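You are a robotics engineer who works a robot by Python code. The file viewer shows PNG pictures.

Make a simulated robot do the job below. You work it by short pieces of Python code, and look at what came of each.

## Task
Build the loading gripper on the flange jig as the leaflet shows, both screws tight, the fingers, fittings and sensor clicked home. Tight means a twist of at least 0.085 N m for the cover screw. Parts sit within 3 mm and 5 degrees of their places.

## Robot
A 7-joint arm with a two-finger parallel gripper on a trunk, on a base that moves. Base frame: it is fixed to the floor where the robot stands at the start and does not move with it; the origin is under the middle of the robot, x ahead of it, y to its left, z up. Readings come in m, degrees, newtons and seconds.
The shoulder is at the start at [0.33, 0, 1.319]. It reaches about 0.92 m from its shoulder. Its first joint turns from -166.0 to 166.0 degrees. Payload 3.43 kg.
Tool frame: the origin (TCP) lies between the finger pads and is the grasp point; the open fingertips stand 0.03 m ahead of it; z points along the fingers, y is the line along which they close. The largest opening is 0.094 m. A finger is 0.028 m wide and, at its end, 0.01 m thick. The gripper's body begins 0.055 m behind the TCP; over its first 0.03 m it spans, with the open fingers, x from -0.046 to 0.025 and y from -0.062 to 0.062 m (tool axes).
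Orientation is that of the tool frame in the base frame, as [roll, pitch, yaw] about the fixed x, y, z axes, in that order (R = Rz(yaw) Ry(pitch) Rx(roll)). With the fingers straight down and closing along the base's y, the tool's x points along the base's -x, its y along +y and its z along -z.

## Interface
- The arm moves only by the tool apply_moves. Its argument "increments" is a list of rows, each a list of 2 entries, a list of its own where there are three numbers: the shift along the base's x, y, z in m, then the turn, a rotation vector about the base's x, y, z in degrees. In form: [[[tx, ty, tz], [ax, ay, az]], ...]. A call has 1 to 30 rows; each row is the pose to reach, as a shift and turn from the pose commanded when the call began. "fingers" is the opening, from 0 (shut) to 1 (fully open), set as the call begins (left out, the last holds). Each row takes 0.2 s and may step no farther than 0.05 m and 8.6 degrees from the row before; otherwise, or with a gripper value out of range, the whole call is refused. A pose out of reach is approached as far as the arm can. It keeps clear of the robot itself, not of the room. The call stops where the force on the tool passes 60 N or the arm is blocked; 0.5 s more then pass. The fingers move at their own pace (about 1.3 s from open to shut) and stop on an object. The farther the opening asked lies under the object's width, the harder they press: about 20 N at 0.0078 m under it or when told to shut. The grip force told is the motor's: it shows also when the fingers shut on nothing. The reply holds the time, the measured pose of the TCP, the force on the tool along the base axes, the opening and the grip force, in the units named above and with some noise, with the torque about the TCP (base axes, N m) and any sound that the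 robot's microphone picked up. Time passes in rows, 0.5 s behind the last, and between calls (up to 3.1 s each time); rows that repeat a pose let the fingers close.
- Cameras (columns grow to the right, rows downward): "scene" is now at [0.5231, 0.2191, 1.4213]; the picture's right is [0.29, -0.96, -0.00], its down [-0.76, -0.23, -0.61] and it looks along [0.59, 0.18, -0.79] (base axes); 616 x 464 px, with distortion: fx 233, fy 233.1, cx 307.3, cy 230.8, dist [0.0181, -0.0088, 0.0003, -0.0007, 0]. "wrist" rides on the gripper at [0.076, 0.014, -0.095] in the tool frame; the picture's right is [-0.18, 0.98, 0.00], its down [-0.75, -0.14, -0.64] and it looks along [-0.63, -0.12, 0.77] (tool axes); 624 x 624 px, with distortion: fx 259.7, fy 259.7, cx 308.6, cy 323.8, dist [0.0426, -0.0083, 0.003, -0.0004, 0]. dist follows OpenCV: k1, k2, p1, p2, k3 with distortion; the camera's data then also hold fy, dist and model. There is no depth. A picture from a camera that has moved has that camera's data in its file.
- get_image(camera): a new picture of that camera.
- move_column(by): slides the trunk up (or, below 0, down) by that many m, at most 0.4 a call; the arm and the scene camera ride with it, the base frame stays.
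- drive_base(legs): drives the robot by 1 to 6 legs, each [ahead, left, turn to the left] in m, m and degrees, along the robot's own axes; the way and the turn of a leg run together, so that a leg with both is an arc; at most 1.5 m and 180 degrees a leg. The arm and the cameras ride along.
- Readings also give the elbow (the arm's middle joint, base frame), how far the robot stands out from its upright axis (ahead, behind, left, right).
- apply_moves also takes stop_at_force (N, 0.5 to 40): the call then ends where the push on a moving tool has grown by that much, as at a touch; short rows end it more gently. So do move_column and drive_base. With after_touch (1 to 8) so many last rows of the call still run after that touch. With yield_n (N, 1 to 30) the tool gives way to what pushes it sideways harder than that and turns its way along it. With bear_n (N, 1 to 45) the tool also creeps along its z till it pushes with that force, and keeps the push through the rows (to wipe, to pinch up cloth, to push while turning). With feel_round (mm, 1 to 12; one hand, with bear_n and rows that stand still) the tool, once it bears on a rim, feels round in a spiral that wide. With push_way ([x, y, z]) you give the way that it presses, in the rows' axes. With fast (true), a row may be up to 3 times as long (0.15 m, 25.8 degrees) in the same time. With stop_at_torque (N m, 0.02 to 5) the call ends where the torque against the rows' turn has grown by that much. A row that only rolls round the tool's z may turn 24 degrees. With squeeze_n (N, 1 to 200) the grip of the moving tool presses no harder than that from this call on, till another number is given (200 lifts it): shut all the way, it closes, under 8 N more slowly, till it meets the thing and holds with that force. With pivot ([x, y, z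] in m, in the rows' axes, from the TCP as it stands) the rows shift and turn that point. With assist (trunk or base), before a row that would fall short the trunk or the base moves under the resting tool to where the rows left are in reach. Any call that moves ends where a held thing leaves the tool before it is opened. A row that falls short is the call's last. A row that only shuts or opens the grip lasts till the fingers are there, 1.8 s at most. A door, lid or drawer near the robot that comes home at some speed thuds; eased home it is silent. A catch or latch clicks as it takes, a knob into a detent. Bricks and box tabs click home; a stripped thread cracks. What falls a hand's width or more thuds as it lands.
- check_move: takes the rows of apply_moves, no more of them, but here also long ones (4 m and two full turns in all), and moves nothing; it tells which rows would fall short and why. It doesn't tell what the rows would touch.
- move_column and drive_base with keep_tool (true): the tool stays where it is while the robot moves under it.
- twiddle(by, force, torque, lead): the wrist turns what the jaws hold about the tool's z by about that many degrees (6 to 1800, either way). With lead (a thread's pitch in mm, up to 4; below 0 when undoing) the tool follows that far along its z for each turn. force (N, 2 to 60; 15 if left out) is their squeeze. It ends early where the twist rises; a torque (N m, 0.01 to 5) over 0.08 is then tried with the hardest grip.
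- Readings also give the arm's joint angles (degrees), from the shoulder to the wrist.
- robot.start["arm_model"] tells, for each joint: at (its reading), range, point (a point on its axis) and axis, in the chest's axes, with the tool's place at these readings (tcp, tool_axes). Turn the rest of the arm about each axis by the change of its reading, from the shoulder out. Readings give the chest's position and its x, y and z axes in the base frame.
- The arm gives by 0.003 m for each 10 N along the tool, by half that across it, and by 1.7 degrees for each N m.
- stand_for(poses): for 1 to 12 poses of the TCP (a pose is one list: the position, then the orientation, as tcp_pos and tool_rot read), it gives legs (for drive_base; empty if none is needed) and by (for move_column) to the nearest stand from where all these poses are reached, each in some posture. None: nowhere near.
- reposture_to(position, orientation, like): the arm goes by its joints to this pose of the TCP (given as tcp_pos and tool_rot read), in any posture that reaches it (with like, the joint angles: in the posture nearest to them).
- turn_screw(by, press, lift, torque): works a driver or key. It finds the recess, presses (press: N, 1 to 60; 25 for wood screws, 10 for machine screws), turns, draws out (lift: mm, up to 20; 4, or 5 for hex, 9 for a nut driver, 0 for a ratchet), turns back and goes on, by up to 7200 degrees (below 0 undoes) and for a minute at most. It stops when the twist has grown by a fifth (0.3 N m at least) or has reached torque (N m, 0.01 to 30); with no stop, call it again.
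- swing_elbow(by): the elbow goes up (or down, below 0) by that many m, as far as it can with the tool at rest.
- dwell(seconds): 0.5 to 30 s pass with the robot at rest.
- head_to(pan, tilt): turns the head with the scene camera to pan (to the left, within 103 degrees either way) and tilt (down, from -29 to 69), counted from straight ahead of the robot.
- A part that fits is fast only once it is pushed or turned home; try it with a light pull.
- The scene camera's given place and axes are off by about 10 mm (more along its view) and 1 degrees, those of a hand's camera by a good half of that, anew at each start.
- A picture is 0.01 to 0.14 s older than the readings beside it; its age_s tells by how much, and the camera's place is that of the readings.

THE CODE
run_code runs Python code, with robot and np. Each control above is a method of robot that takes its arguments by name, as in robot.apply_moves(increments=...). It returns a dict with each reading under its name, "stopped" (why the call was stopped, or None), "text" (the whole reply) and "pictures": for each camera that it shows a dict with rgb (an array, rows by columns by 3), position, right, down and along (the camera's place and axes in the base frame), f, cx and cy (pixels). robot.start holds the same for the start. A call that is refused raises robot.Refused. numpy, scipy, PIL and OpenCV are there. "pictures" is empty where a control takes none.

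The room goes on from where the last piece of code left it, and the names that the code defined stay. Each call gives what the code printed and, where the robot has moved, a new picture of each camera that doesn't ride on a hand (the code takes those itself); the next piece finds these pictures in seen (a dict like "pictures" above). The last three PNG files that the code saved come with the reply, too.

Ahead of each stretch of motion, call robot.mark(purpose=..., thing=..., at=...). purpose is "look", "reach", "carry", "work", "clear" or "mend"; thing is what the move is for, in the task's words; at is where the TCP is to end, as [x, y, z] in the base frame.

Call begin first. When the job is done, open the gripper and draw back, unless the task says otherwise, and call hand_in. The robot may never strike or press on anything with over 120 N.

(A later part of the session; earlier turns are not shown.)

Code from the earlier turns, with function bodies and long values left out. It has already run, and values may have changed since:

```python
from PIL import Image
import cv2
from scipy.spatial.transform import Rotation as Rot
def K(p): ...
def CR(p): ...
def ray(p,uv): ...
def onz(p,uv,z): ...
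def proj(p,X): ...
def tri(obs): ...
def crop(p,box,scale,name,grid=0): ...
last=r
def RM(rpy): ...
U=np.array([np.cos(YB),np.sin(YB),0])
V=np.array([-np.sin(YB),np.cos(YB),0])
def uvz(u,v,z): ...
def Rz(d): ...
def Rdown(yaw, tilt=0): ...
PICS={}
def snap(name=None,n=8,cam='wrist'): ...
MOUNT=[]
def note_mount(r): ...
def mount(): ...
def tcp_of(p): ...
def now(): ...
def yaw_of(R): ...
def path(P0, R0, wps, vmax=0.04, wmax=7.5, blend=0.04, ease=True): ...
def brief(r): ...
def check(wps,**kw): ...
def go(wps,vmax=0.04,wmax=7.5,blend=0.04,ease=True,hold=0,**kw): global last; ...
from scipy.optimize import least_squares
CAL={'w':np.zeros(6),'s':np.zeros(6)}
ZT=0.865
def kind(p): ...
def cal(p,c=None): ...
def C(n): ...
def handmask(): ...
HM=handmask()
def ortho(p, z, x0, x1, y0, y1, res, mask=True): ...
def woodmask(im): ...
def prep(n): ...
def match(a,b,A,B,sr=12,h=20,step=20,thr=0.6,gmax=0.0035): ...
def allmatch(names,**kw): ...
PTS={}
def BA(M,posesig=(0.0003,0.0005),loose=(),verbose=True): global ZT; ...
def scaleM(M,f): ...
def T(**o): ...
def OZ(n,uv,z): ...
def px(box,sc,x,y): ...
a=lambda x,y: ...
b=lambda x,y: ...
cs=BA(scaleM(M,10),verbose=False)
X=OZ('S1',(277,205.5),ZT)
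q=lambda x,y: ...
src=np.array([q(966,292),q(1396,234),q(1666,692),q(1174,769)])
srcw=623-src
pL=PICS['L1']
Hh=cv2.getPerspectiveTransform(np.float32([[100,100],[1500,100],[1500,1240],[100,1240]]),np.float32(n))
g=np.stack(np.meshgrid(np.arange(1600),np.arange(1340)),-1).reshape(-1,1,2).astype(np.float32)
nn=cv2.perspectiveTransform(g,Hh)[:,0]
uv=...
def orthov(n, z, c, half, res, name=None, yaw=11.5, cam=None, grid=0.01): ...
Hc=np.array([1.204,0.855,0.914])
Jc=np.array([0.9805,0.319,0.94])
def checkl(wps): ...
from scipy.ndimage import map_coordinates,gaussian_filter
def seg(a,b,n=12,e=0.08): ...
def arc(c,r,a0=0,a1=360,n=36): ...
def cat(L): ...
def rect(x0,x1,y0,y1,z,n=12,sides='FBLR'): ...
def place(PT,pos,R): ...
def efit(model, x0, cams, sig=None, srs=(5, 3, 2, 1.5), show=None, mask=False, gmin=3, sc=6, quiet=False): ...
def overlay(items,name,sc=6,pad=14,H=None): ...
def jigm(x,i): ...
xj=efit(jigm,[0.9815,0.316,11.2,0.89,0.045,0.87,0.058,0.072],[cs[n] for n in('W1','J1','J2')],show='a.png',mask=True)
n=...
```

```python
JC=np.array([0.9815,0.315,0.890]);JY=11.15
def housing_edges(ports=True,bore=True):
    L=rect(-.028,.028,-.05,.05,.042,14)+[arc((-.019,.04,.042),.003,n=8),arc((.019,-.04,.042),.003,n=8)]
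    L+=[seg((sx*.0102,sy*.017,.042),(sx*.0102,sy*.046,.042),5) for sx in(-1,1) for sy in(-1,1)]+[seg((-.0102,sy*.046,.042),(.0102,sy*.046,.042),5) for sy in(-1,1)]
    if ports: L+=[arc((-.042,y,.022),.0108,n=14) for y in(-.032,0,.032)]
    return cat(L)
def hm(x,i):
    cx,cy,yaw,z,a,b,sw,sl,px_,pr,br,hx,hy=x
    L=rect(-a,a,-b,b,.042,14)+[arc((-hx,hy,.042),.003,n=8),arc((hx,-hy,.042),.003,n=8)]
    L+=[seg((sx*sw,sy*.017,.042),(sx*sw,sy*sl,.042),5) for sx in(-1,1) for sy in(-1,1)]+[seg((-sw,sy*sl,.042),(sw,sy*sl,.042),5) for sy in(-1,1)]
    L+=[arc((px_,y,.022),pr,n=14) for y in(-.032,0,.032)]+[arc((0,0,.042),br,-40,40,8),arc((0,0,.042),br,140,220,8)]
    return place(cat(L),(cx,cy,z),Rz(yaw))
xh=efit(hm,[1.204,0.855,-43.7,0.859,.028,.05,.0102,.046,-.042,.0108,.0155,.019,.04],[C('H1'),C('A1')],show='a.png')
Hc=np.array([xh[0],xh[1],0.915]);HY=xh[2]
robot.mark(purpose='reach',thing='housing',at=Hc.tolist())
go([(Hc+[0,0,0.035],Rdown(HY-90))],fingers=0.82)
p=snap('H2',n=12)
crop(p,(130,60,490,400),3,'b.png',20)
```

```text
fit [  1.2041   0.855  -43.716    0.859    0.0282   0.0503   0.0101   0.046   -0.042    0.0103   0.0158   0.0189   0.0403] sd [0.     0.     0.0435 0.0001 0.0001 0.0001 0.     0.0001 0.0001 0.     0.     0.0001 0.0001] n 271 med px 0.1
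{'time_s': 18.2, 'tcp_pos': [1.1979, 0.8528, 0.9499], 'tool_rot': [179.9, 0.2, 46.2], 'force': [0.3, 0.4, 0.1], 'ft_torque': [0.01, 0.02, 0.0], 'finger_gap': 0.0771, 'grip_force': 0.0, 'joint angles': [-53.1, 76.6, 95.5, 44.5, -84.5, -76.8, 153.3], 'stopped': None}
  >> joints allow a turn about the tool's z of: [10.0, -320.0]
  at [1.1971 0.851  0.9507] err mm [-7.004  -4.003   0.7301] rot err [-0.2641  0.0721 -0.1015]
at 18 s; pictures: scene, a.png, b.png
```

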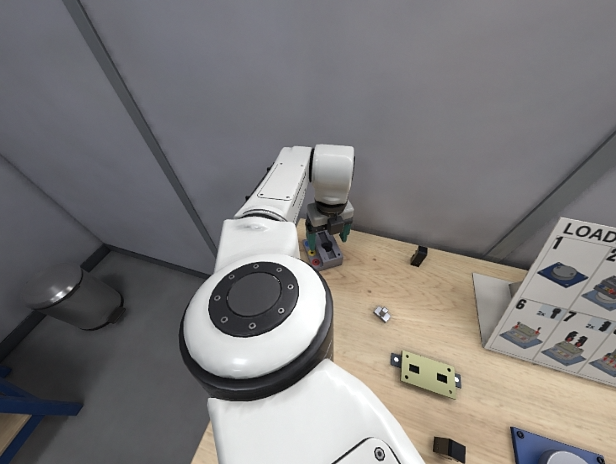

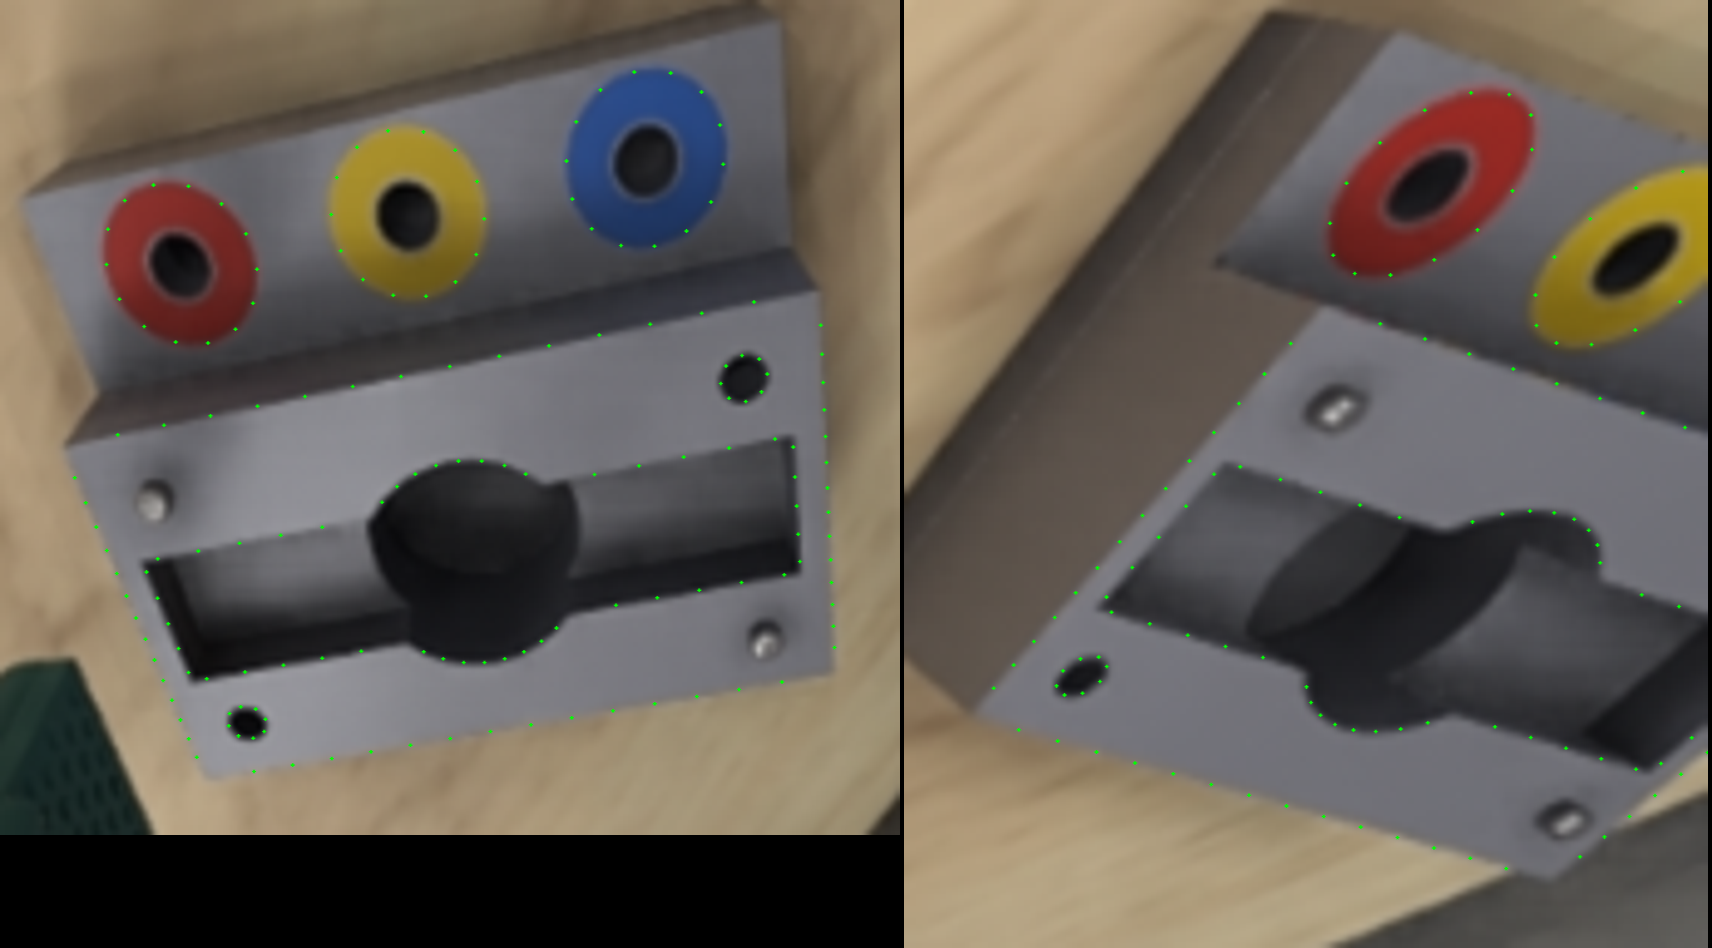

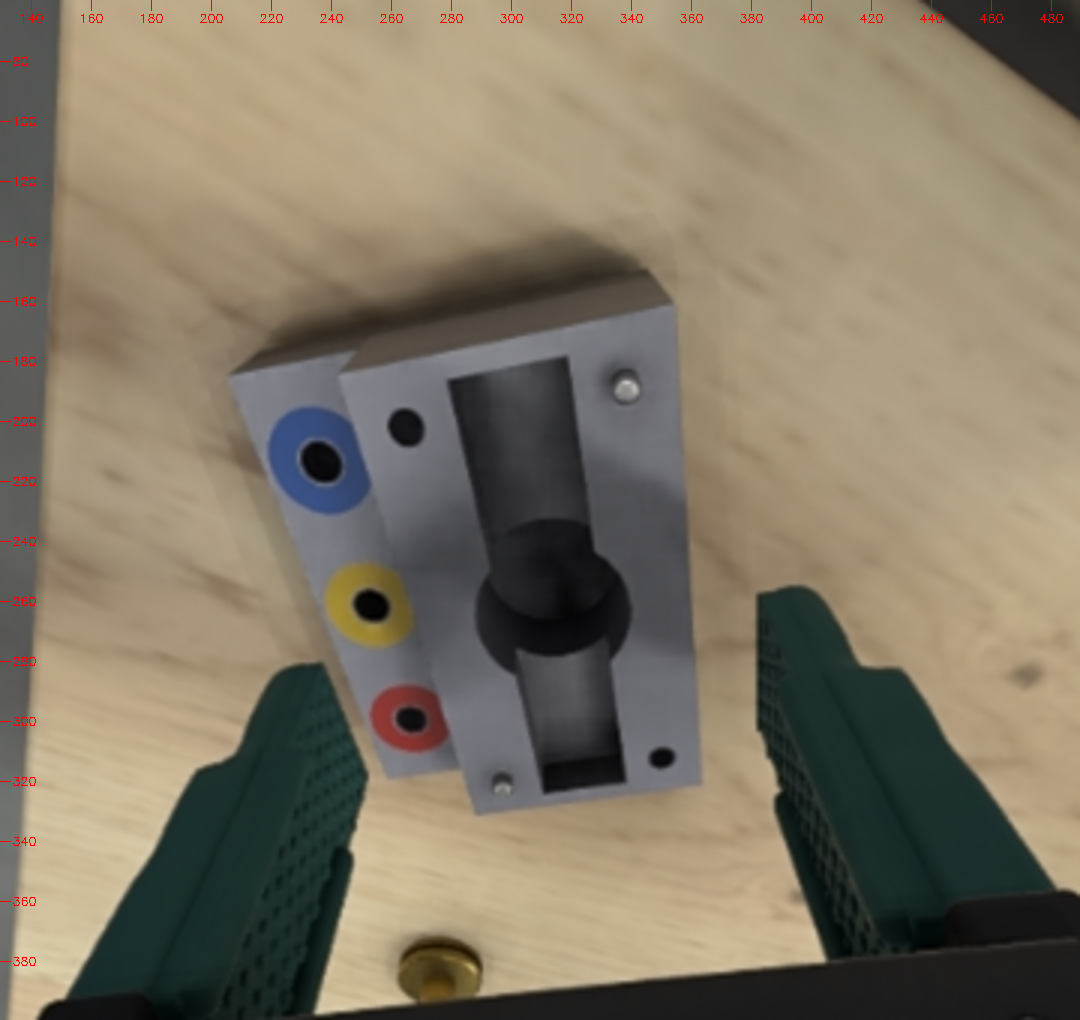

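```python
P0,R0=now();r=robot.dwell(seconds=0.5);brief(r);note_mount(r);P1,R1=now();print(P0,P1,(P1-P0)*1e3,r['chest position'],last['chest position'])
p=snap('H3',n=12)
def hm1(x,i): return place(housing_edges(ports=False),(x[0],x[1],x[3]),Rz(x[2]))
for n in('A1','H1','H2','H3'): efit(hm1,xh[:4],[C(n)],srs=(6,4,2,1.5))
print([np.round(m[0]*1e3,1) for m in MOUNT])
```

```text
{'time_s': 18.7, 'tcp_pos': [1.198, 0.8529, 0.9501], 'tool_rot': [179.9, 0.2, 46.3], 'force': [0.0, 0.6, -0.1], 'ft_torque': [0.0, 0.01, 0.01], 'finger_gap': 0.0771, 'grip_force': 0.0, 'joint angles': [-53.1, 76.6, 95.5, 44.5, -84.5, -76.8, 153.2], 'stopped': None}
  >> mean force: [-0.15, 0.22, 0.03]
[1.1971 0.851  0.9507] [1.1973 0.8513 0.9508] [0.1755 0.3021 0.0922] [0.7042, 0.4616, 1.3236] [0.7042, 0.4616, 1.3236]
fit [  1.2032   0.8544 -43.5712   0.8598] sd [0.0003 0.0002 0.0943 0.0003] n 70 med px 0.12
fit [  1.204    0.8553 -43.8142   0.8595] sd [0.0001 0.0001 0.0743 0.0002] n 102 med px 0.1
fit [  1.2054   0.8564 -43.7228   0.8607] sd [0.0001 0.0001 0.077  0.0002] n 73 med px 0.13
fit [  1.2054   0.8564 -43.6947   0.8607] sd [0.0001 0.0001 0.078  0.0002] n 73 med px 0.12
[array([ 77.1,  14. , -93.8]), array([ 76. ,  13.8, -94.3]), array([ 76.6,  13.9, -95.4]), array([ 77.6,  14.8, -94.3]), array([ 78.5,  13.3, -93.9]), array([ 76.7,  12.7, -93.3]), array([ 76.2,  14.1, -93.3]), array([ 74.8,  14.5, -95. ]), array([ 74.8,  14.5, -95. ])]
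at 19 s; pictures: scene
```

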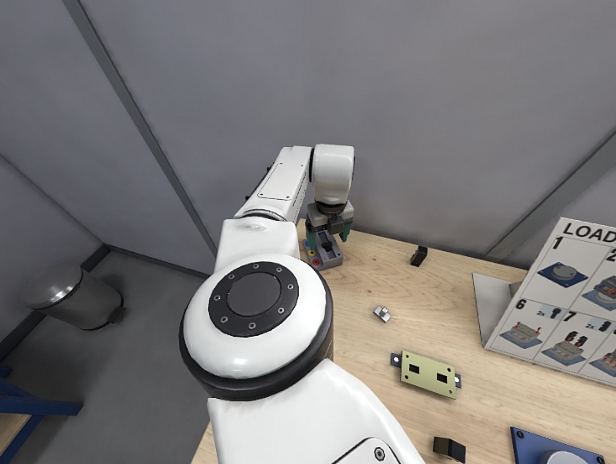

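```python
for k in [k for k in PTS if k.startswith('h_')]:
    X=tri([(cs[n],uv) for n,uv in PTS[k].items()])[0]
M=allmatch(['W0','W1','J1','L1','S0','S1','J2','A1','H1','H3'],sr=8,gmax=0.004)
c3=lambda x,y:px((130,60),3,x,y)
# subpixel housing points from the edge fits
def hpts(n,x):
    for k,q in dict(a=(-.028,-.05,.042),b=(.028,-.05,.042),c=(.028,.05,.042),d=(-.028,.05,.042)).items():
        uv=proj(C(n),Rz(x[2])@np.array(q)+[x[0],x[1],x[3]])[0]
        if uv.max()<624: PTS.setdefault('hc_'+k,{})[n]=tuple(uv)
for n in('A1','H1','H3'): hpts(n,efit(hm1,xh[:4],[C(n)],srs=(6,4,2,1.5),quiet=True))
names=['W0','W1','L1','J1','J2','A1','H1','H2','H3']
keep={n:PICS[n]['position'].copy() for n in names};cal0={k:v.copy() for k,v in CAL.items()}
print('B: from tcp readings')
t,Rm=mount()
for n,m in zip(names,MOUNT): PICS[n]['position']=keep[n]+CR(PICS[n])@Rm.T@(t-m[0])
import io,contextlib
def quietBA(M,**kw):
    f=io.StringIO()
    with contextlib.redirect_stdout(f): c=BA(M,**kw)
    L=f.getvalue().split('\n');print('\n'.join(L[:3]+[l for l in L[3:] if l.split(' ')[0] in PICS and '[' in l]));return c
cs=quietBA(scaleM(M,10),posesig=(0.0006,0.0005))
for n in names: PICS[n]['position']=keep[n]
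print('A: camera data');cs=quietBA(scaleM(M,10),posesig=(0.0006,0.0005))
```

```text
B: from tcp readings
wrist mm [-0.3844  0.1029 -2.9495] +- [0.4355 0.7321 0.6648] deg [ 0.2786 -0.1039 -0.5959] +- [0.0151 0.0283 0.0315]
scene [ 2.8189 -7.7063 16.146 ] [ 0.6985 -0.2683  0.4483]
ZT 0.8603789996240667 0.0008828195368186368
A1 [-0.5368  0.1402  0.1219] [-0.0171  0.029   0.0797]
H1 [0.1164 0.2124 0.1933] [-0.0266  0.1154 -0.0488]
H3 [-0.1092 -0.3656  0.3783] [ 0.0233 -0.0172  0.006 ]
J1 [ 0.6506  0.0891 -0.533 ] [0.0161 0.0027 0.0029]
J2 [-0.1697 -0.9736 -0.3798] [-0.0071 -0.0405 -0.0083]
L1 [-0.0551 -0.1417  0.0418] [ 0.0016 -0.0013  0.0007]
S0 [-0.1456 -0.1463 -0.0101] [-0.0055 -0.0018 -0.0008]
S1 [0.1618 0.1087 0.0645] [0.0062 0.0015 0.0012]
W0 [0.1909 0.0666 0.1481] [ 0.0273 -0.0045 -0.0064]
W1 [-0.047   0.915  -0.0981] [-0.0143 -0.0174 -0.0024]
A: camera data
wrist mm [-1.1852  0.3278 -3.4735] +- [0.448  0.7628 0.6875] deg [ 0.2813 -0.1032 -0.5966] +- [0.0152 0.0288 0.0325]
scene [ 3.2649 -6.7892 15.247 ] [ 0.6981 -0.2679  0.4481]
ZT 0.8605505922833827 0.0008932163728749917
A1 [ 0.2386  0.3408 -0.4969] [-0.0192  0.0281  0.0801]
H1 [-0.6679  0.7401 -0.2226] [-0.0279  0.1128 -0.05  ]
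H3 [-0.0272 -1.0001  1.0034] [ 0.0305 -0.0157  0.0073]
J1 [-0.1498  0.3115  0.0344] [0.0147 0.0025 0.0032]
J2 [ 0.6227 -0.0482  0.3014] [-0.0099 -0.0404 -0.0076]
L1 [-0.0678 -0.2814  0.0934] [ 0.0047 -0.0016 -0.003 ]
S0 [-0.0241 -0.1774  0.0285] [-0.0044 -0.0008 -0.0012]
S1 [0.0419 0.1425 0.0246] [0.0051 0.0005 0.0017]
W0 [0.0398 0.1418 0.0431] [ 0.0231 -0.0054 -0.0057]
W1 [-0.0297 -0.3569 -0.6802] [-0.0126 -0.0165 -0.0013]
at 19 s; pictures: none, as the robot has not moved
```

```python
x=efit(hm1,xh[:4],[C('H3')],srs=(6,4,2,1.5))
Hc=np.array([x[0],x[1],x[3]+0.0555]);HY=x[2]
go([(Hc,Rdown(HY-90))],vmax=0.025)
p=snap('H4',n=10)
x=efit(hm1,x,[C('H4')],srs=(6,4,2,1.5),show='a.png',mask=False)
P,R=now();print('housing in tool',R.T@(np.array([x[0],x[1],x[3]])-P)*1e3)
```

```text
fit [  1.2023   0.8534 -43.7235   0.8604] sd [0.0001 0.     0.065  0.0001] n 100 med px 0.14
{'time_s': 20.7, 'tcp_pos': [1.2057, 0.8558, 0.9159], 'tool_rot': [179.9, 0.2, 46.3], 'force': [0.2, -0.1, -0.6], 'ft_torque': [0.02, 0.01, -0.02], 'finger_gap': 0.0771, 'grip_force': 0.0, 'joint angles': [-49.6, 73.4, 94.5, 36.7, -83.6, -74.3, 157.2], 'stopped': None}
  >> joints allow a turn about the tool's z of: [10.0, -330.0]
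  at [1.2047 0.855  0.9159] err mm [2.412  1.6367 0.0172] rot err [-0.138   0.1104 -0.1042]
fit [  1.2034   0.8539 -43.8076   0.86  ] sd [0.     0.     0.0538 0.0001] n 101 med px 0.1
housing in tool [-1.5431 -0.1433 55.9287]
at 21 s; pictures: scene, a.png
```

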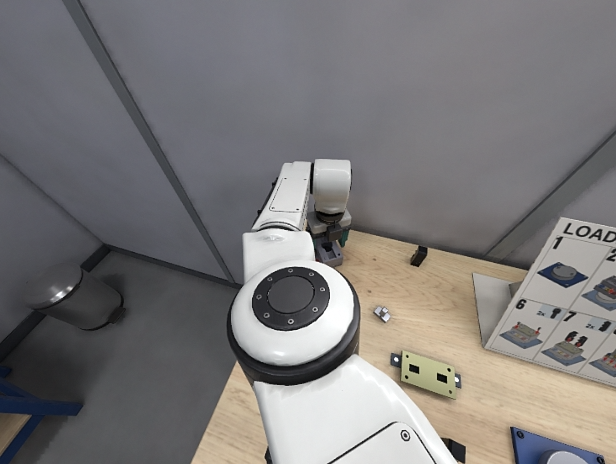

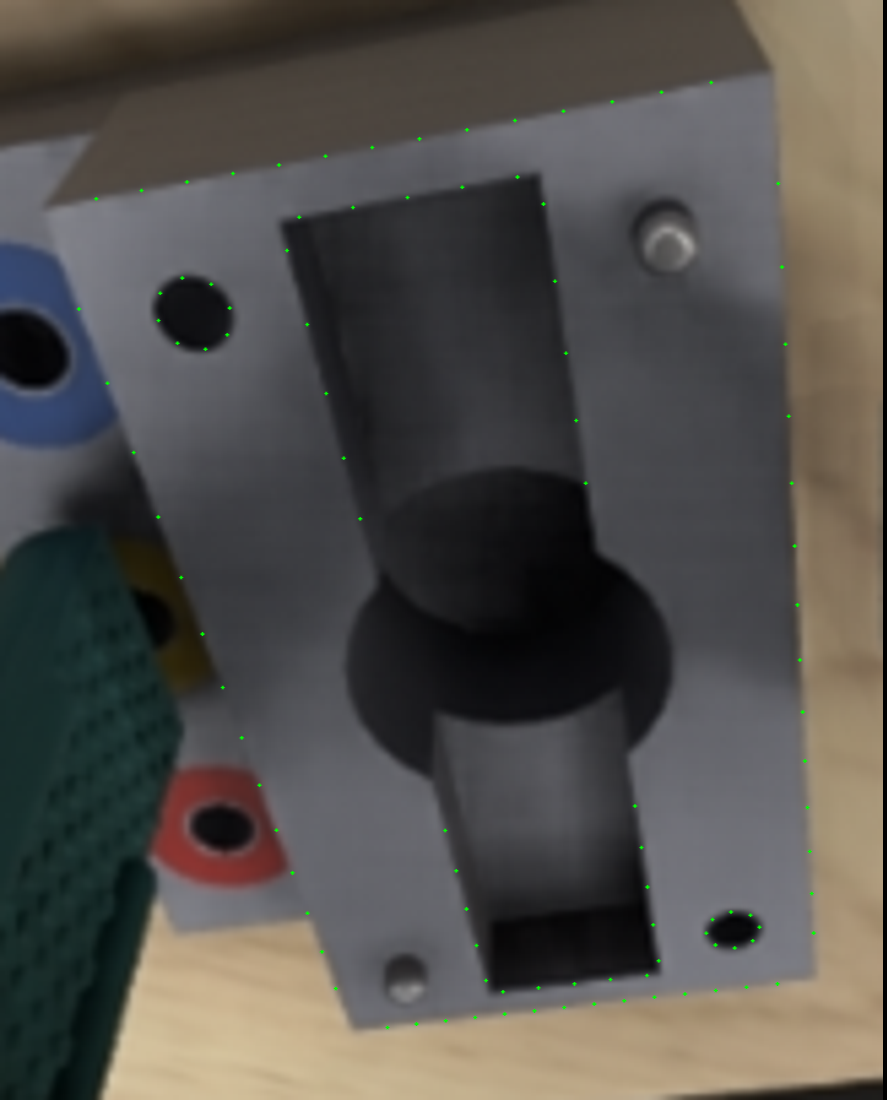

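```python
def grip(f,**kw):
    global last
    last=robot.apply_moves(increments=[[[0,0,0],[0,0,0]]],fingers=f,**kw);brief(last);return last
grip(0.0)
p=snap('H5',n=10)
def tool_cam(p):
    # the calibrated hand camera expressed in the tool frame
    t,Rm=mount();q=dict(p);q['position']=t;q['right'],q['down'],q['along']=Rm.T;return cal(q)
RD=np.diag([-1.,1,-1])
def hm6(x,i): return place(housing_edges(ports=False),x[:3],RD@Rz(x[5])@Rot.from_rotvec([x[3],x[4],0],degrees=True).as_matrix())
xin=efit(hm6,[-0.0015,0,0.056,0,0,90],[tool_cam(p)],srs=(4,2,1.5),show='a.png')
Image.fromarray(p['rgb']).save('b.png')
```

```text
{'time_s': 22.8, 'tcp_pos': [1.2045, 0.8559, 0.9167], 'tool_rot': [179.9, 0.2, 46.3], 'force': [1.6, 0.5, 3.1], 'ft_torque': [-0.34, -0.18, 0.01], 'finger_gap': 0.056, 'grip_force': 19.8, 'joint angles': [-49.3, 74.5, 97.8, 36.3, -87.0, -73.1, 157.3], 'stopped': None}
  >> mean force: [0.08, -0.15, 0.31]
  >> joints allow a turn about the tool's z of: [10.0, -330.0]
fit [-0.0021 -0.0006  0.0559  0.4225  0.2529 89.8619] sd [0.0001 0.0002 0.0001 0.1097 0.2326 0.0598] n 97 med px 0.11
at 23 s; pictures: scene, a.png, b.png
```

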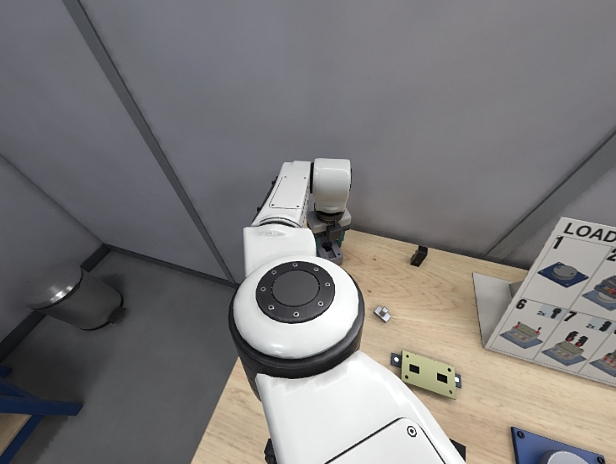

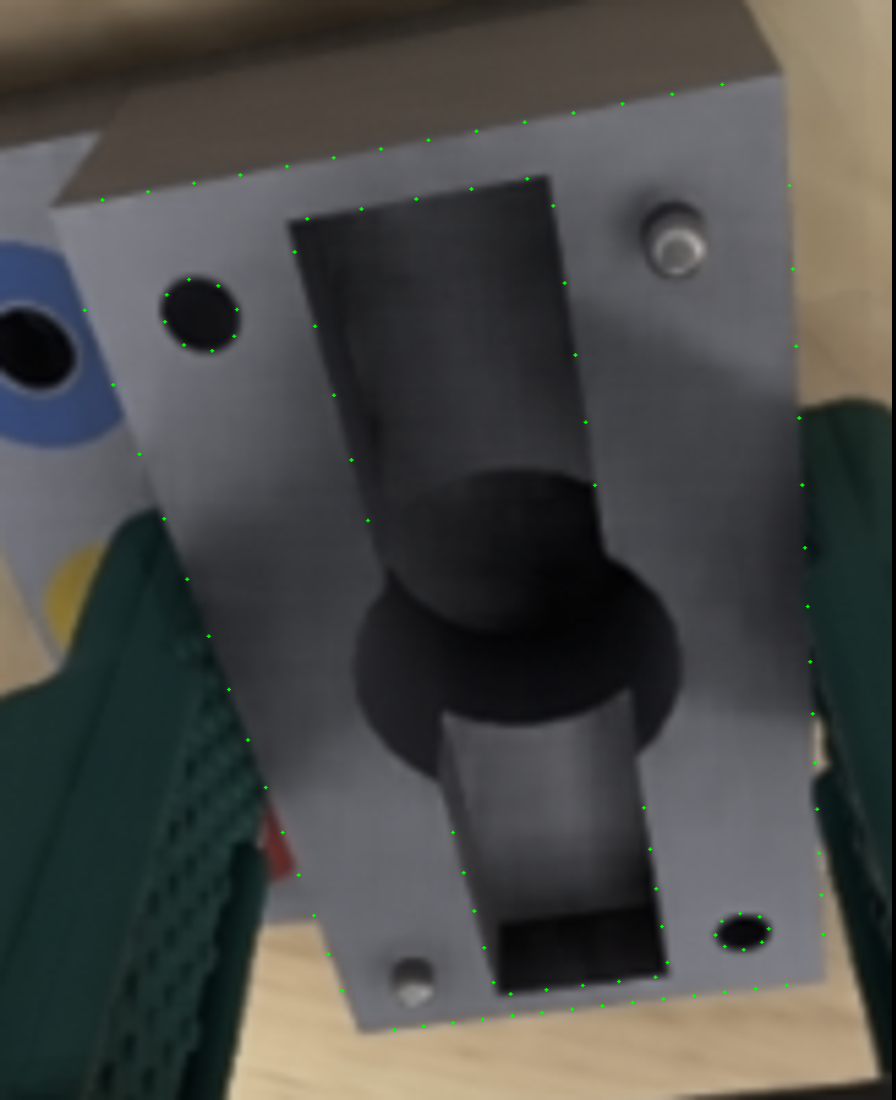

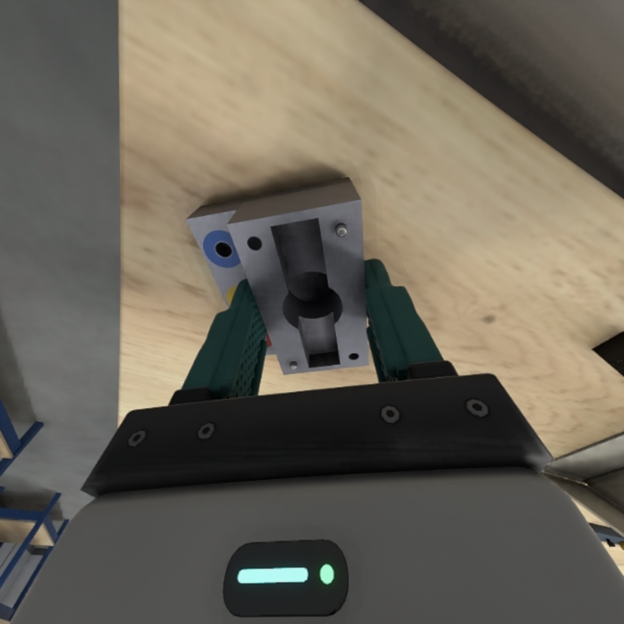

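```python
P,R=now()
Rj=Rdown(JY-90)
tgt=JC+[0,0,0.056+0.022]
robot.mark(purpose='carry',thing='housing',at=(JC+[0,0,0.056]).tolist())
go([(P+[-0.005,-0.005,0.075],R),(JC+[0.01,0.04,0.105],Rj),(tgt,Rj)],vmax=0.036,blend=0.06)
p=snap('P1',n=12)
xin=efit(hm6,xin,[tool_cam(p)],srs=(6,4,2,1.5))
crop(p,(100,60,520,420),3,'a.png',20)
```

```text
{'time_s': 27.3, 'tcp_pos': [0.9816, 0.3167, 0.9658], 'tool_rot': [-179.8, -0.3, 100.8], 'force': [-0.5, -0.6, -6.3], 'ft_torque': [0.04, -0.04, 0.03], 'finger_gap': 0.0556, 'grip_force': 20.2, 'joint angles': [-28.1, 63.1, 100.4, 123.2, -62.2, -96.7, -4.6], 'stopped': None}
  >> joints allow a turn about the tool's z of: [190.0, -180.0]
  at [0.9808 0.3157 0.9668] err mm [-0.7336  0.6703 -1.2144] rot err [ 0.2141  0.2225 -0.3569]
fit [-0.0021 -0.0008  0.0558  0.3955  0.2878 89.872 ] sd [0.0001 0.0002 0.0001 0.1072 0.2377 0.061 ] n 97 med px 0.11
at 27 s; pictures: scene, a.png
```

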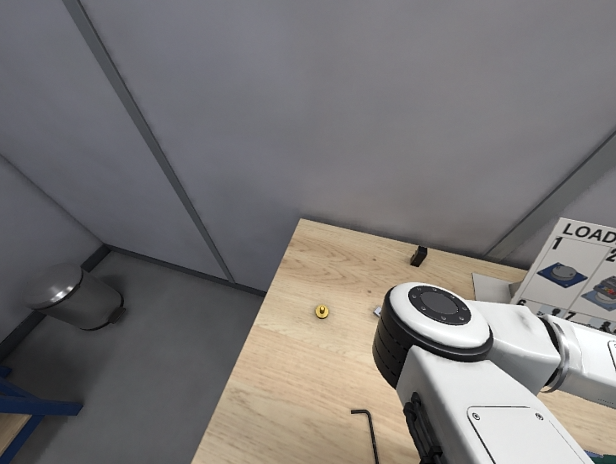

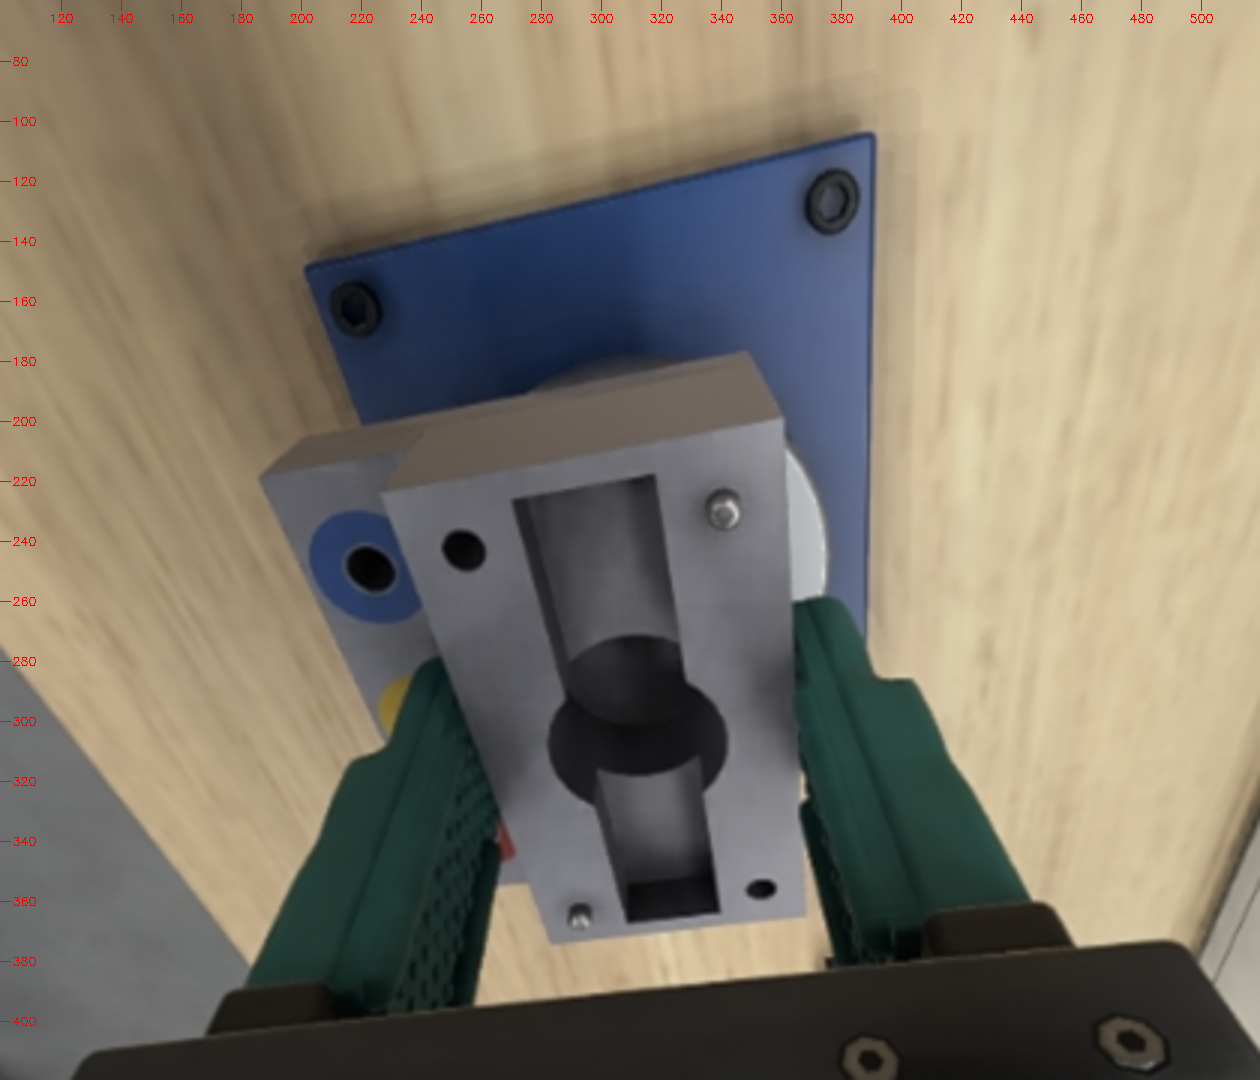

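```python
def jig2(x,i):
    cx,cy,yaw,zf,r,zp,a,b,zb,bx,by,rb=x
    return place(cat([arc((0,0,zf),r,n=60)]+rect(-a,a,-b,b,zp,15)+[arc((sx*bx,sy*by,zb),rb,n=12) for sx in(-1,1) for sy in(-1,1)]),(cx,cy,0),Rz(yaw))
xj=efit(jig2,list(xj[:8])+[0.872,0.049,0.063,0.005],[cs[n] for n in('W1','J1','J2')],mask=True,srs=(3,2,1.5))
def jigP(x,i):
    cx,cy,yaw,zf,r,zp,a,b,zb,bx,by,rb=xj
    L=[arc((0,0,zf),r,-10,35,10),seg((-a,b,zp),(a,b,zp),20),seg((a,b,zp),(a,-0.01,zp),20),seg((-a,b,zp),(-a,0.035,zp),10)]+[arc((sx*bx,by,zb),rb,n=16) for sx in(-1,1)]
    return place(cat(L),(x[0],x[1],x[3]),Rz(x[2]))
xp=efit(jigP,[xj[0],xj[1],xj[2],0],[C('P1')],show='a.png',srs=(5,3,1.5))
xp0=efit(jigP,[xj[0],xj[1],xj[2],0],[C('P1')],sig=[1,1,10,1e-6],srs=(5,3,1.5))
P,R=tcp_of(PICS['P1'])
Rin=RD@Rz(xin[5])@Rot.from_rotvec([xin[3],xin[4],0],degrees=True).as_matrix()
Ph=P+R@xin[:3];Rh=R@Rin
print('housing',Ph,Rot.from_matrix(Rh).as_euler('xyz',degrees=True))
```

```text
fit [ 0.9814  0.3155 11.0871  0.8893  0.0444  0.8693  0.058   0.0721  0.8717  0.0489  0.0629  0.0051] sd [0.     0.     0.025  0.0001 0.     0.0001 0.     0.0001 0.0001 0.0001 0.0001 0.    ] n 490 med px 0.2
fit [ 0.9808  0.3146 11.0883  0.0003] sd [0.0001 0.     0.0478 0.0001] n 91 med px 0.19
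fit [ 0.9808  0.3146 11.0885  0.    ] sd [0.0001 0.     0.0476 0.    ] n 95 med px 0.18
housing [0.9802 0.3136 0.911 ] [ 0.6477  0.4661 10.6678]
at 27 s; pictures: a.png
```

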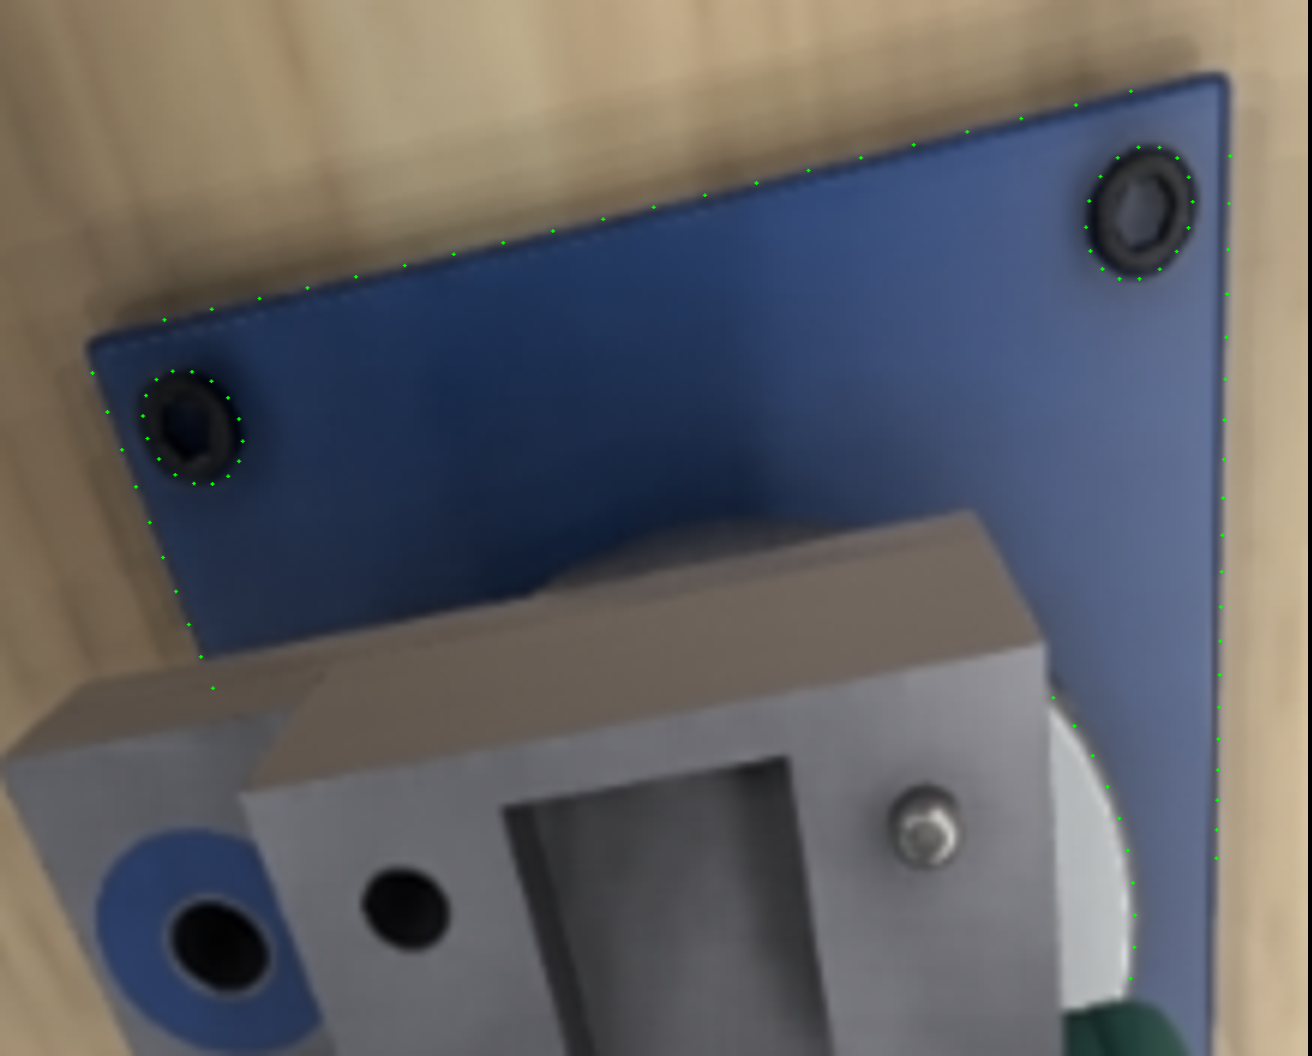

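```python
xin=efit(hm6,[xin[0],xin[1],xin[2],0.25,0.1,xin[5]],[tool_cam(PICS['P1'])],sig=[1,1,1,0.05,0.05,1],srs=(2,1.5))
Rin=RD@Rz(xin[5])@Rot.from_rotvec([xin[3],xin[4],0],degrees=True).as_matrix()
def tool_for(Pobj,Robj,pin,Rin):
    R=Robj@Rin.T;return np.array(Pobj)-R@pin,R
w=tool_for([xp[0],xp[1],0.9015],Rz(xp[2]),xin[:3],Rin)
go([w],vmax=0.01)
p=snap('P2',n=12)
xp=efit(jigP,xp,[C('P2')],srs=(4,2,1.5))
P,R=tcp_of(p);print('housing',P+R@xin[:3],Rot.from_matrix(R@Rin).as_euler('xyz',degrees=True))
```

```text
fit [-0.0023 -0.0006  0.0559  0.2873  0.1131 89.8835] sd [0.0001 0.0001 0.0001 0.0639 0.0517 0.0615] n 103 med px 0.12
{'time_s': 28.2, 'tcp_pos': [0.9804, 0.3151, 0.9581], 'tool_rot': [-180.0, 0.2, 101.3], 'force': [0.2, 1.7, -6.6], 'ft_torque': [0.01, -0.06, 0.0], 'finger_gap': 0.0556, 'grip_force': 19.7, 'joint angles': [-28.8, 62.4, 101.5, 123.0, -60.8, -95.8, -4.6], 'stopped': None}
  >> joints allow a turn about the tool's z of: [190.0, -180.0]
  at [0.9806 0.3157 0.9589] err mm [-0.2308 -1.5748  1.5083] rot err [0.0647 0.0645 0.098 ]
fit [ 0.9812  0.315  11.0783  0.0009] sd [0.0001 0.     0.0507 0.0001] n 91 med px 0.2
housing [0.9805 0.3131 0.903 ] [ 0.076   0.0507 11.1863]
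at 28 s; pictures: scene
```

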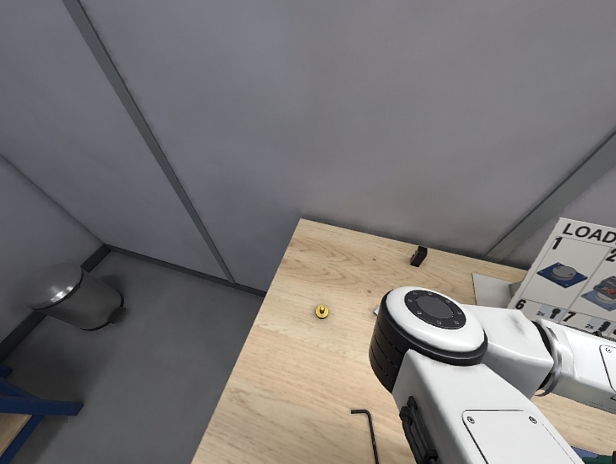

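```python
w=tool_for([xp[0],xp[1],0.9005+xp[3]*0],Rz(xp[2]),xin[:3],Rin)
go([w],vmax=0.01,hold=1)
p=snap('P3',n=12)
xp=efit(jigP,xp,[C('P3')],srs=(4,2,1.5))
P,R=tcp_of(p);print('housing',P+R@xin[:3],Rot.from_matrix(R@Rin).as_euler('xyz',degrees=True))
```

```text
{'time_s': 29.2, 'tcp_pos': [0.9821, 0.3165, 0.9572], 'tool_rot': [-180.0, 0.2, 101.3], 'force': [0.7, -0.6, -7.1], 'ft_torque': [0.0, -0.05, -0.02], 'finger_gap': 0.0556, 'grip_force': 19.6, 'joint angles': [-29.2, 62.4, 101.8, 122.9, -60.6, -95.5, -4.2], 'stopped': None}
  >> joints allow a turn about the tool's z of: [190.0, -180.0]
  at [0.9811 0.3173 0.9564] err mm [-0.1218 -0.3193  0.0495] rot err [0.0082 0.1303 0.1048]
fit [ 0.981   0.3146 11.0561  0.0002] sd [0.0001 0.     0.0508 0.0001] n 90 med px 0.2
housing [0.981  0.3147 0.9005] [ 0.0332  0.1262 11.1831]
at 29 s; pictures: scene
```

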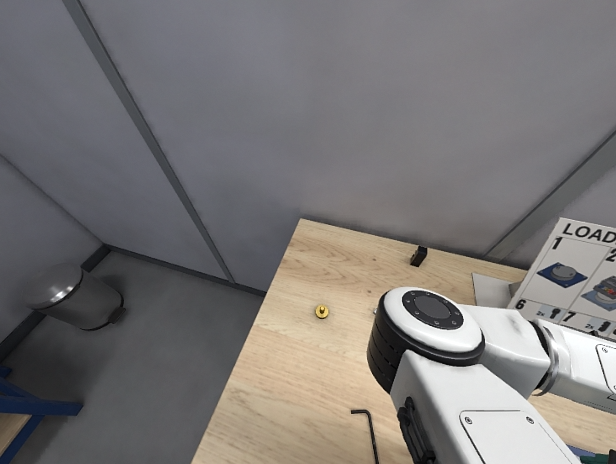

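```python
def down(d,step=0.003,force=8,dxy=(0,0),**kw):
    global last
    n=max(1,int(np.ceil(abs(d)/step)));rows=[[[dxy[0]*min(1,(i+1)/1),dxy[1]*min(1,(i+1)/1),-d*(i+1)/n],[0,0,0]] for i in range(n)]
    P0,_=now();last=robot.apply_moves(increments=rows,stop_at_force=force,**kw);brief(last);P,R=now();print('  moved mm',(P-P0)*1e3,'at',P);return last
down(0.0135,force=9)
p=snap('P4',n=10)
xp=efit(jigP,xp,[C('P4')],srs=(4,2,1.5));xin2=efit(hm6,xin,[tool_cam(p)],srs=(3,1.5))
P,R=tcp_of(p);print('housing',P+R@xin2[:3],Rot.from_matrix(R@Rin).as_euler('xyz',degrees=True))
Image.fromarray(p['rgb']).save('a.png')
```

```text
{'time_s': 31.0, 'tcp_pos': [0.9811, 0.318, 0.9458], 'tool_rot': [180.0, 0.4, 101.2], 'force': [0.1, -1.3, -5.1], 'ft_torque': [-0.04, -0.1, -0.04], 'finger_gap': 0.0556, 'grip_force': 19.8, 'joint angles': [-29.7, 61.8, 102.9, 122.2, -59.4, -94.5, -3.5], 'stopped': "stopped in row 5: the force on the tool changed by as much as was asked; the commanded pose now lies on the row's line, as far along as the tool got"}
  >> joints allow a turn about the tool's z of: [200.0, -180.0]
  >> stopped in row 5: the force on the tool changed by as much as was asked; the commanded pose now lies on the row's line, as far along as the tool got
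  moved mm [  1.5526  -0.0541 -10.6509] at [0.9827 0.3172 0.9458]
fit [ 0.9824  0.3145 11.2542 -0.0005] sd [0.0001 0.     0.0521 0.0001] n 86 med px 0.2
fit [-0.0019 -0.0008  0.0557  0.5024  0.2866 89.8692] sd [0.0001 0.0002 0.0001 0.108  0.2355 0.0624] n 98 med px 0.12
housing [0.9825 0.3149 0.8901] [-0.0209  0.0279 11.2395]
at 31 s; pictures: scene, a.png
```

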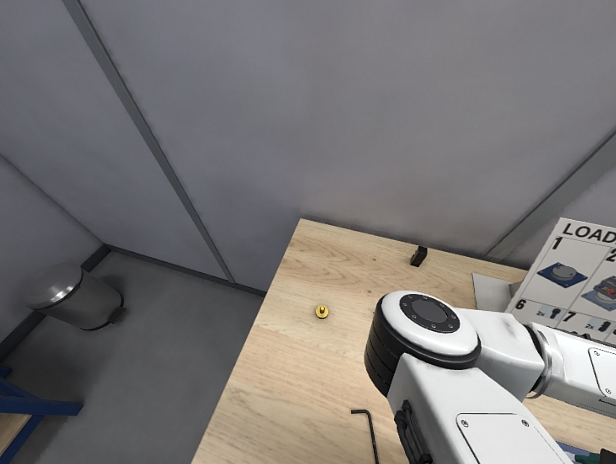

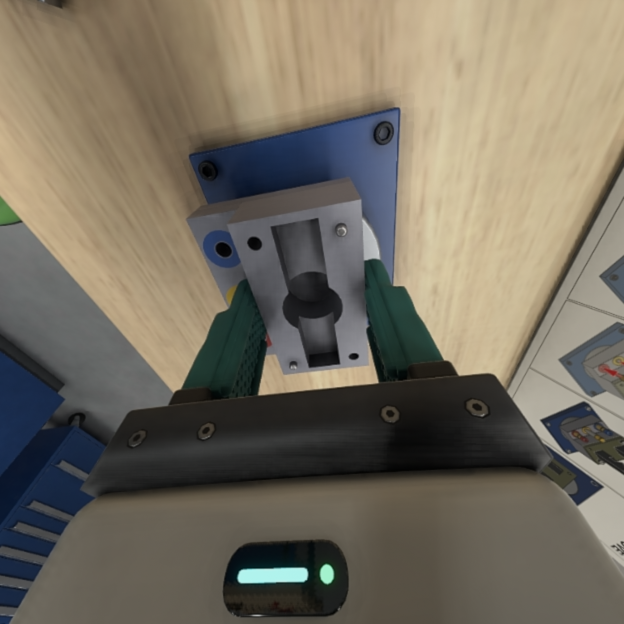

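```python
tc=tool_cam(PICS['H5'])
# bore floor & slot floor in the hand picture
def bore(x,i):
    zb,zs,r=x
    return place(cat([arc((0,0,zb),r,-150,-30,12),arc((0,0,zs),r,-125,-55,8),arc((0,0,zs),r,55,125,8),seg((-.009,-.046,zs),(.009,-.046,zs),6)]),xin[:3],Rin)
for zb in(0.014,0.018,0.022):
    efit(bore,[zb,0.033,0.0158],[tool_cam(PICS['P1'])],srs=(3,2,1.5),show='a.png',gmin=1.5)
def fitview(n,X,half,sc):
    c=C(n);uv=proj(c,X)[0];x0,y0=int(uv[0]-half),int(uv[1]-half)
    a=np.array(Image.fromarray(c['rgb']).crop((x0,y0,x0+2*half,y0+2*half)).resize((2*half*sc,)*2,Image.BICUBIC));print(n,'box',x0,y0,'scale',sc);return a
Xp=np.array([1.047,0.792,0.87])
Image.fromarray(np.hstack([fitview('A1',Xp,45,6),fitview('H3',Xp,45,6),fitview('S1',Xp,15,18)])).save('b.png')
```

```text
fit [0.0123 0.0299 0.0158] sd [0.0003 0.0001 0.0001] n 32 med px 0.09
fit [0.0194 0.0299 0.0158] sd [0.0011 0.0001 0.0001] n 27 med px 0.1
fit [0.0204 0.0299 0.0158] sd [0.0015 0.0001 0.0001] n 24 med px 0.1
A1 box 406 27 scale 6
H3 box 228 339 scale 6
S1 box 273 272 scale 18
at 31 s; pictures: a.png, b.png
```

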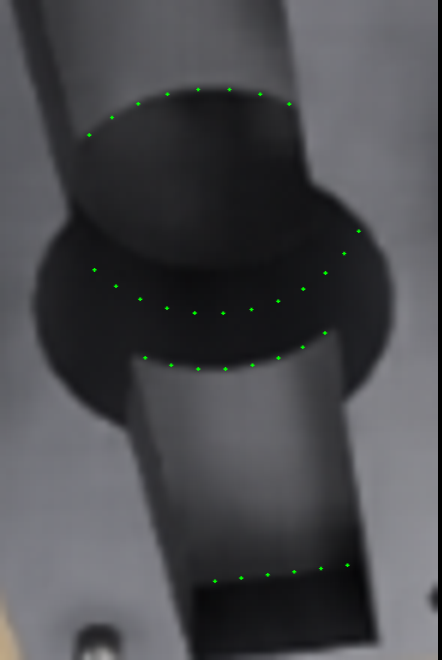

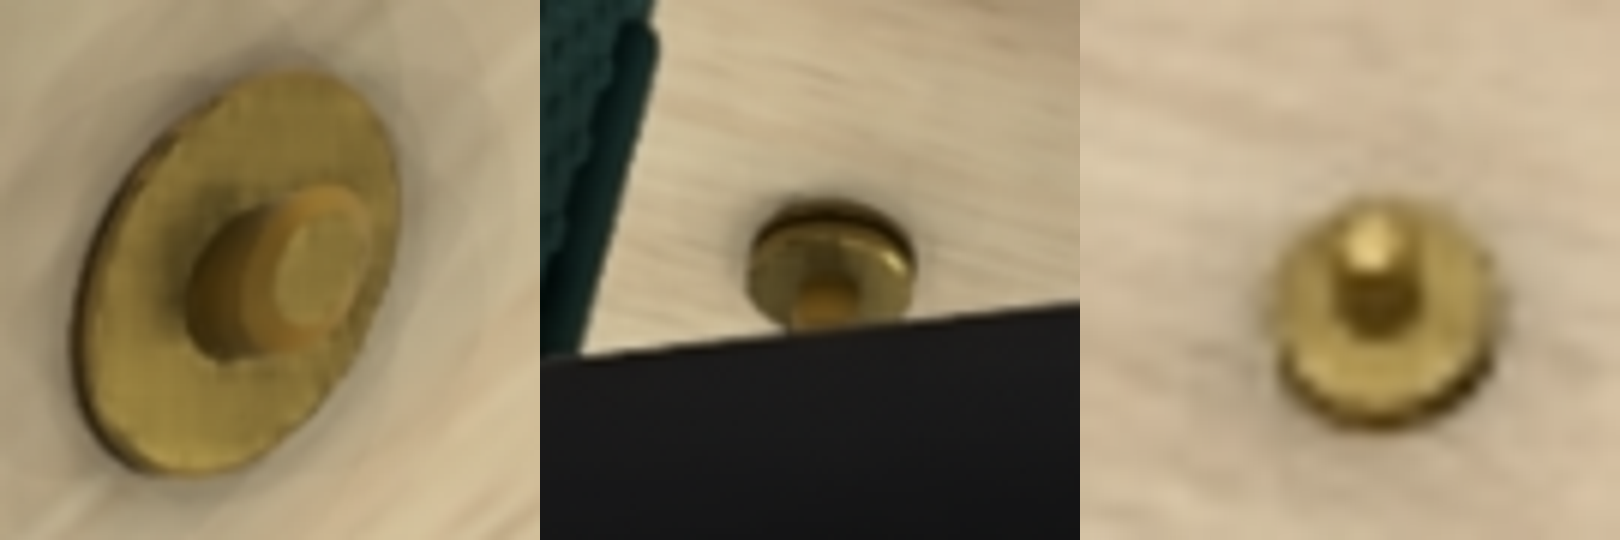

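```python
P,R=now()
robot.mark(purpose='clear',thing='housing',at=(P+[0,0,0.05]).tolist())
grip(0.74)
go([(P+[0,0,0.045],R)],vmax=0.03)
p=snap('P5',n=12)
def hm4(x,i): return place(housing_edges(ports=False),(x[0],x[1],x[3]),Rz(x[2]))
xH=efit(hm4,[0.9815,0.315,11.1,0.89],[C('P5')],srs=(5,3,1.5),show='a.png')
xp=efit(jigP,xp,[C('P5')],srs=(4,2,1.5))
Xp=np.array([1.047,0.792,0.935])
robot.mark(purpose='reach',thing='piston',at=[1.047,0.792,0.91])
go([(np.array([1.0,0.45,1.0]),Rdown(-65)),(np.array([1.04,0.74,0.985]),Rdown(-35)),(Xp+[0,0,0.015],Rdown(-30))],fingers=0.45,blend=0.08)
p=snap('Q1',n=12)
crop(p,(180,120,440,400),4,'b.png',20)
```

```text
{'time_s': 32.4, 'tcp_pos': [0.9801, 0.3201, 0.9472], 'tool_rot': [180.0, 0.4, 101.2], 'force': [-0.9, 0.9, -1.2], 'ft_torque': [0.01, -0.01, -0.01], 'finger_gap': 0.0698, 'grip_force': 0.0, 'joint angles': [-30.1, 61.9, 103.1, 122.5, -59.4, -94.5, -3.4], 'stopped': None}
  >> mean force: [0.45, -0.81, -0.59]
  >> joints allow a turn about the tool's z of: [200.0, -180.0]
{'time_s': 33.6, 'tcp_pos': [0.985, 0.3154, 0.99], 'tool_rot': [180.0, 0.4, 101.2], 'force': [-0.2, -0.6, 0.1], 'ft_torque': [0.03, 0.0, -0.01], 'finger_gap': 0.0698, 'grip_force': 0.0, 'joint angles': [-27.5, 64.0, 97.0, 124.6, -64.5, -98.8, -5.7], 'stopped': None}
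  >> joints allow a turn about the tool's z of: [190.0, -170.0]
  at [0.9834 0.314  0.9899] err mm [ 0.6778 -3.2478 -0.8732] rot err [-0.0883 -0.014  -0.1956]
fit [ 0.9808  0.3148 11.047   0.8903] sd [0.     0.0001 0.0707 0.0001] n 102 med px 0.11
fit [ 0.9806  0.3145 11.039   0.0001] sd [0.0001 0.     0.0538 0.0002] n 89 med px 0.19
{'time_s': 36.9, 'tcp_pos': [1.0482, 0.7936, 0.9493], 'tool_rot': [-179.8, 0.0, 150.1], 'force': [0.6, 1.0, -0.5], 'ft_torque': [-0.01, 0.02, -0.01], 'finger_gap': 0.0419, 'grip_force': 0.1, 'joint angles': [-80.9, 71.8, 97.0, 89.3, -71.9, -83.3, 31.4], 'stopped': None}
  >> joints allow a turn about the tool's z of: [140.0, -220.0]
  at [1.0471 0.7938 0.949 ] err mm [ 0.106   1.8168 -1.0051] rot err [-0.1903  0.0762  0.058 ]
at 37 s; pictures: scene, a.png, b.png
```

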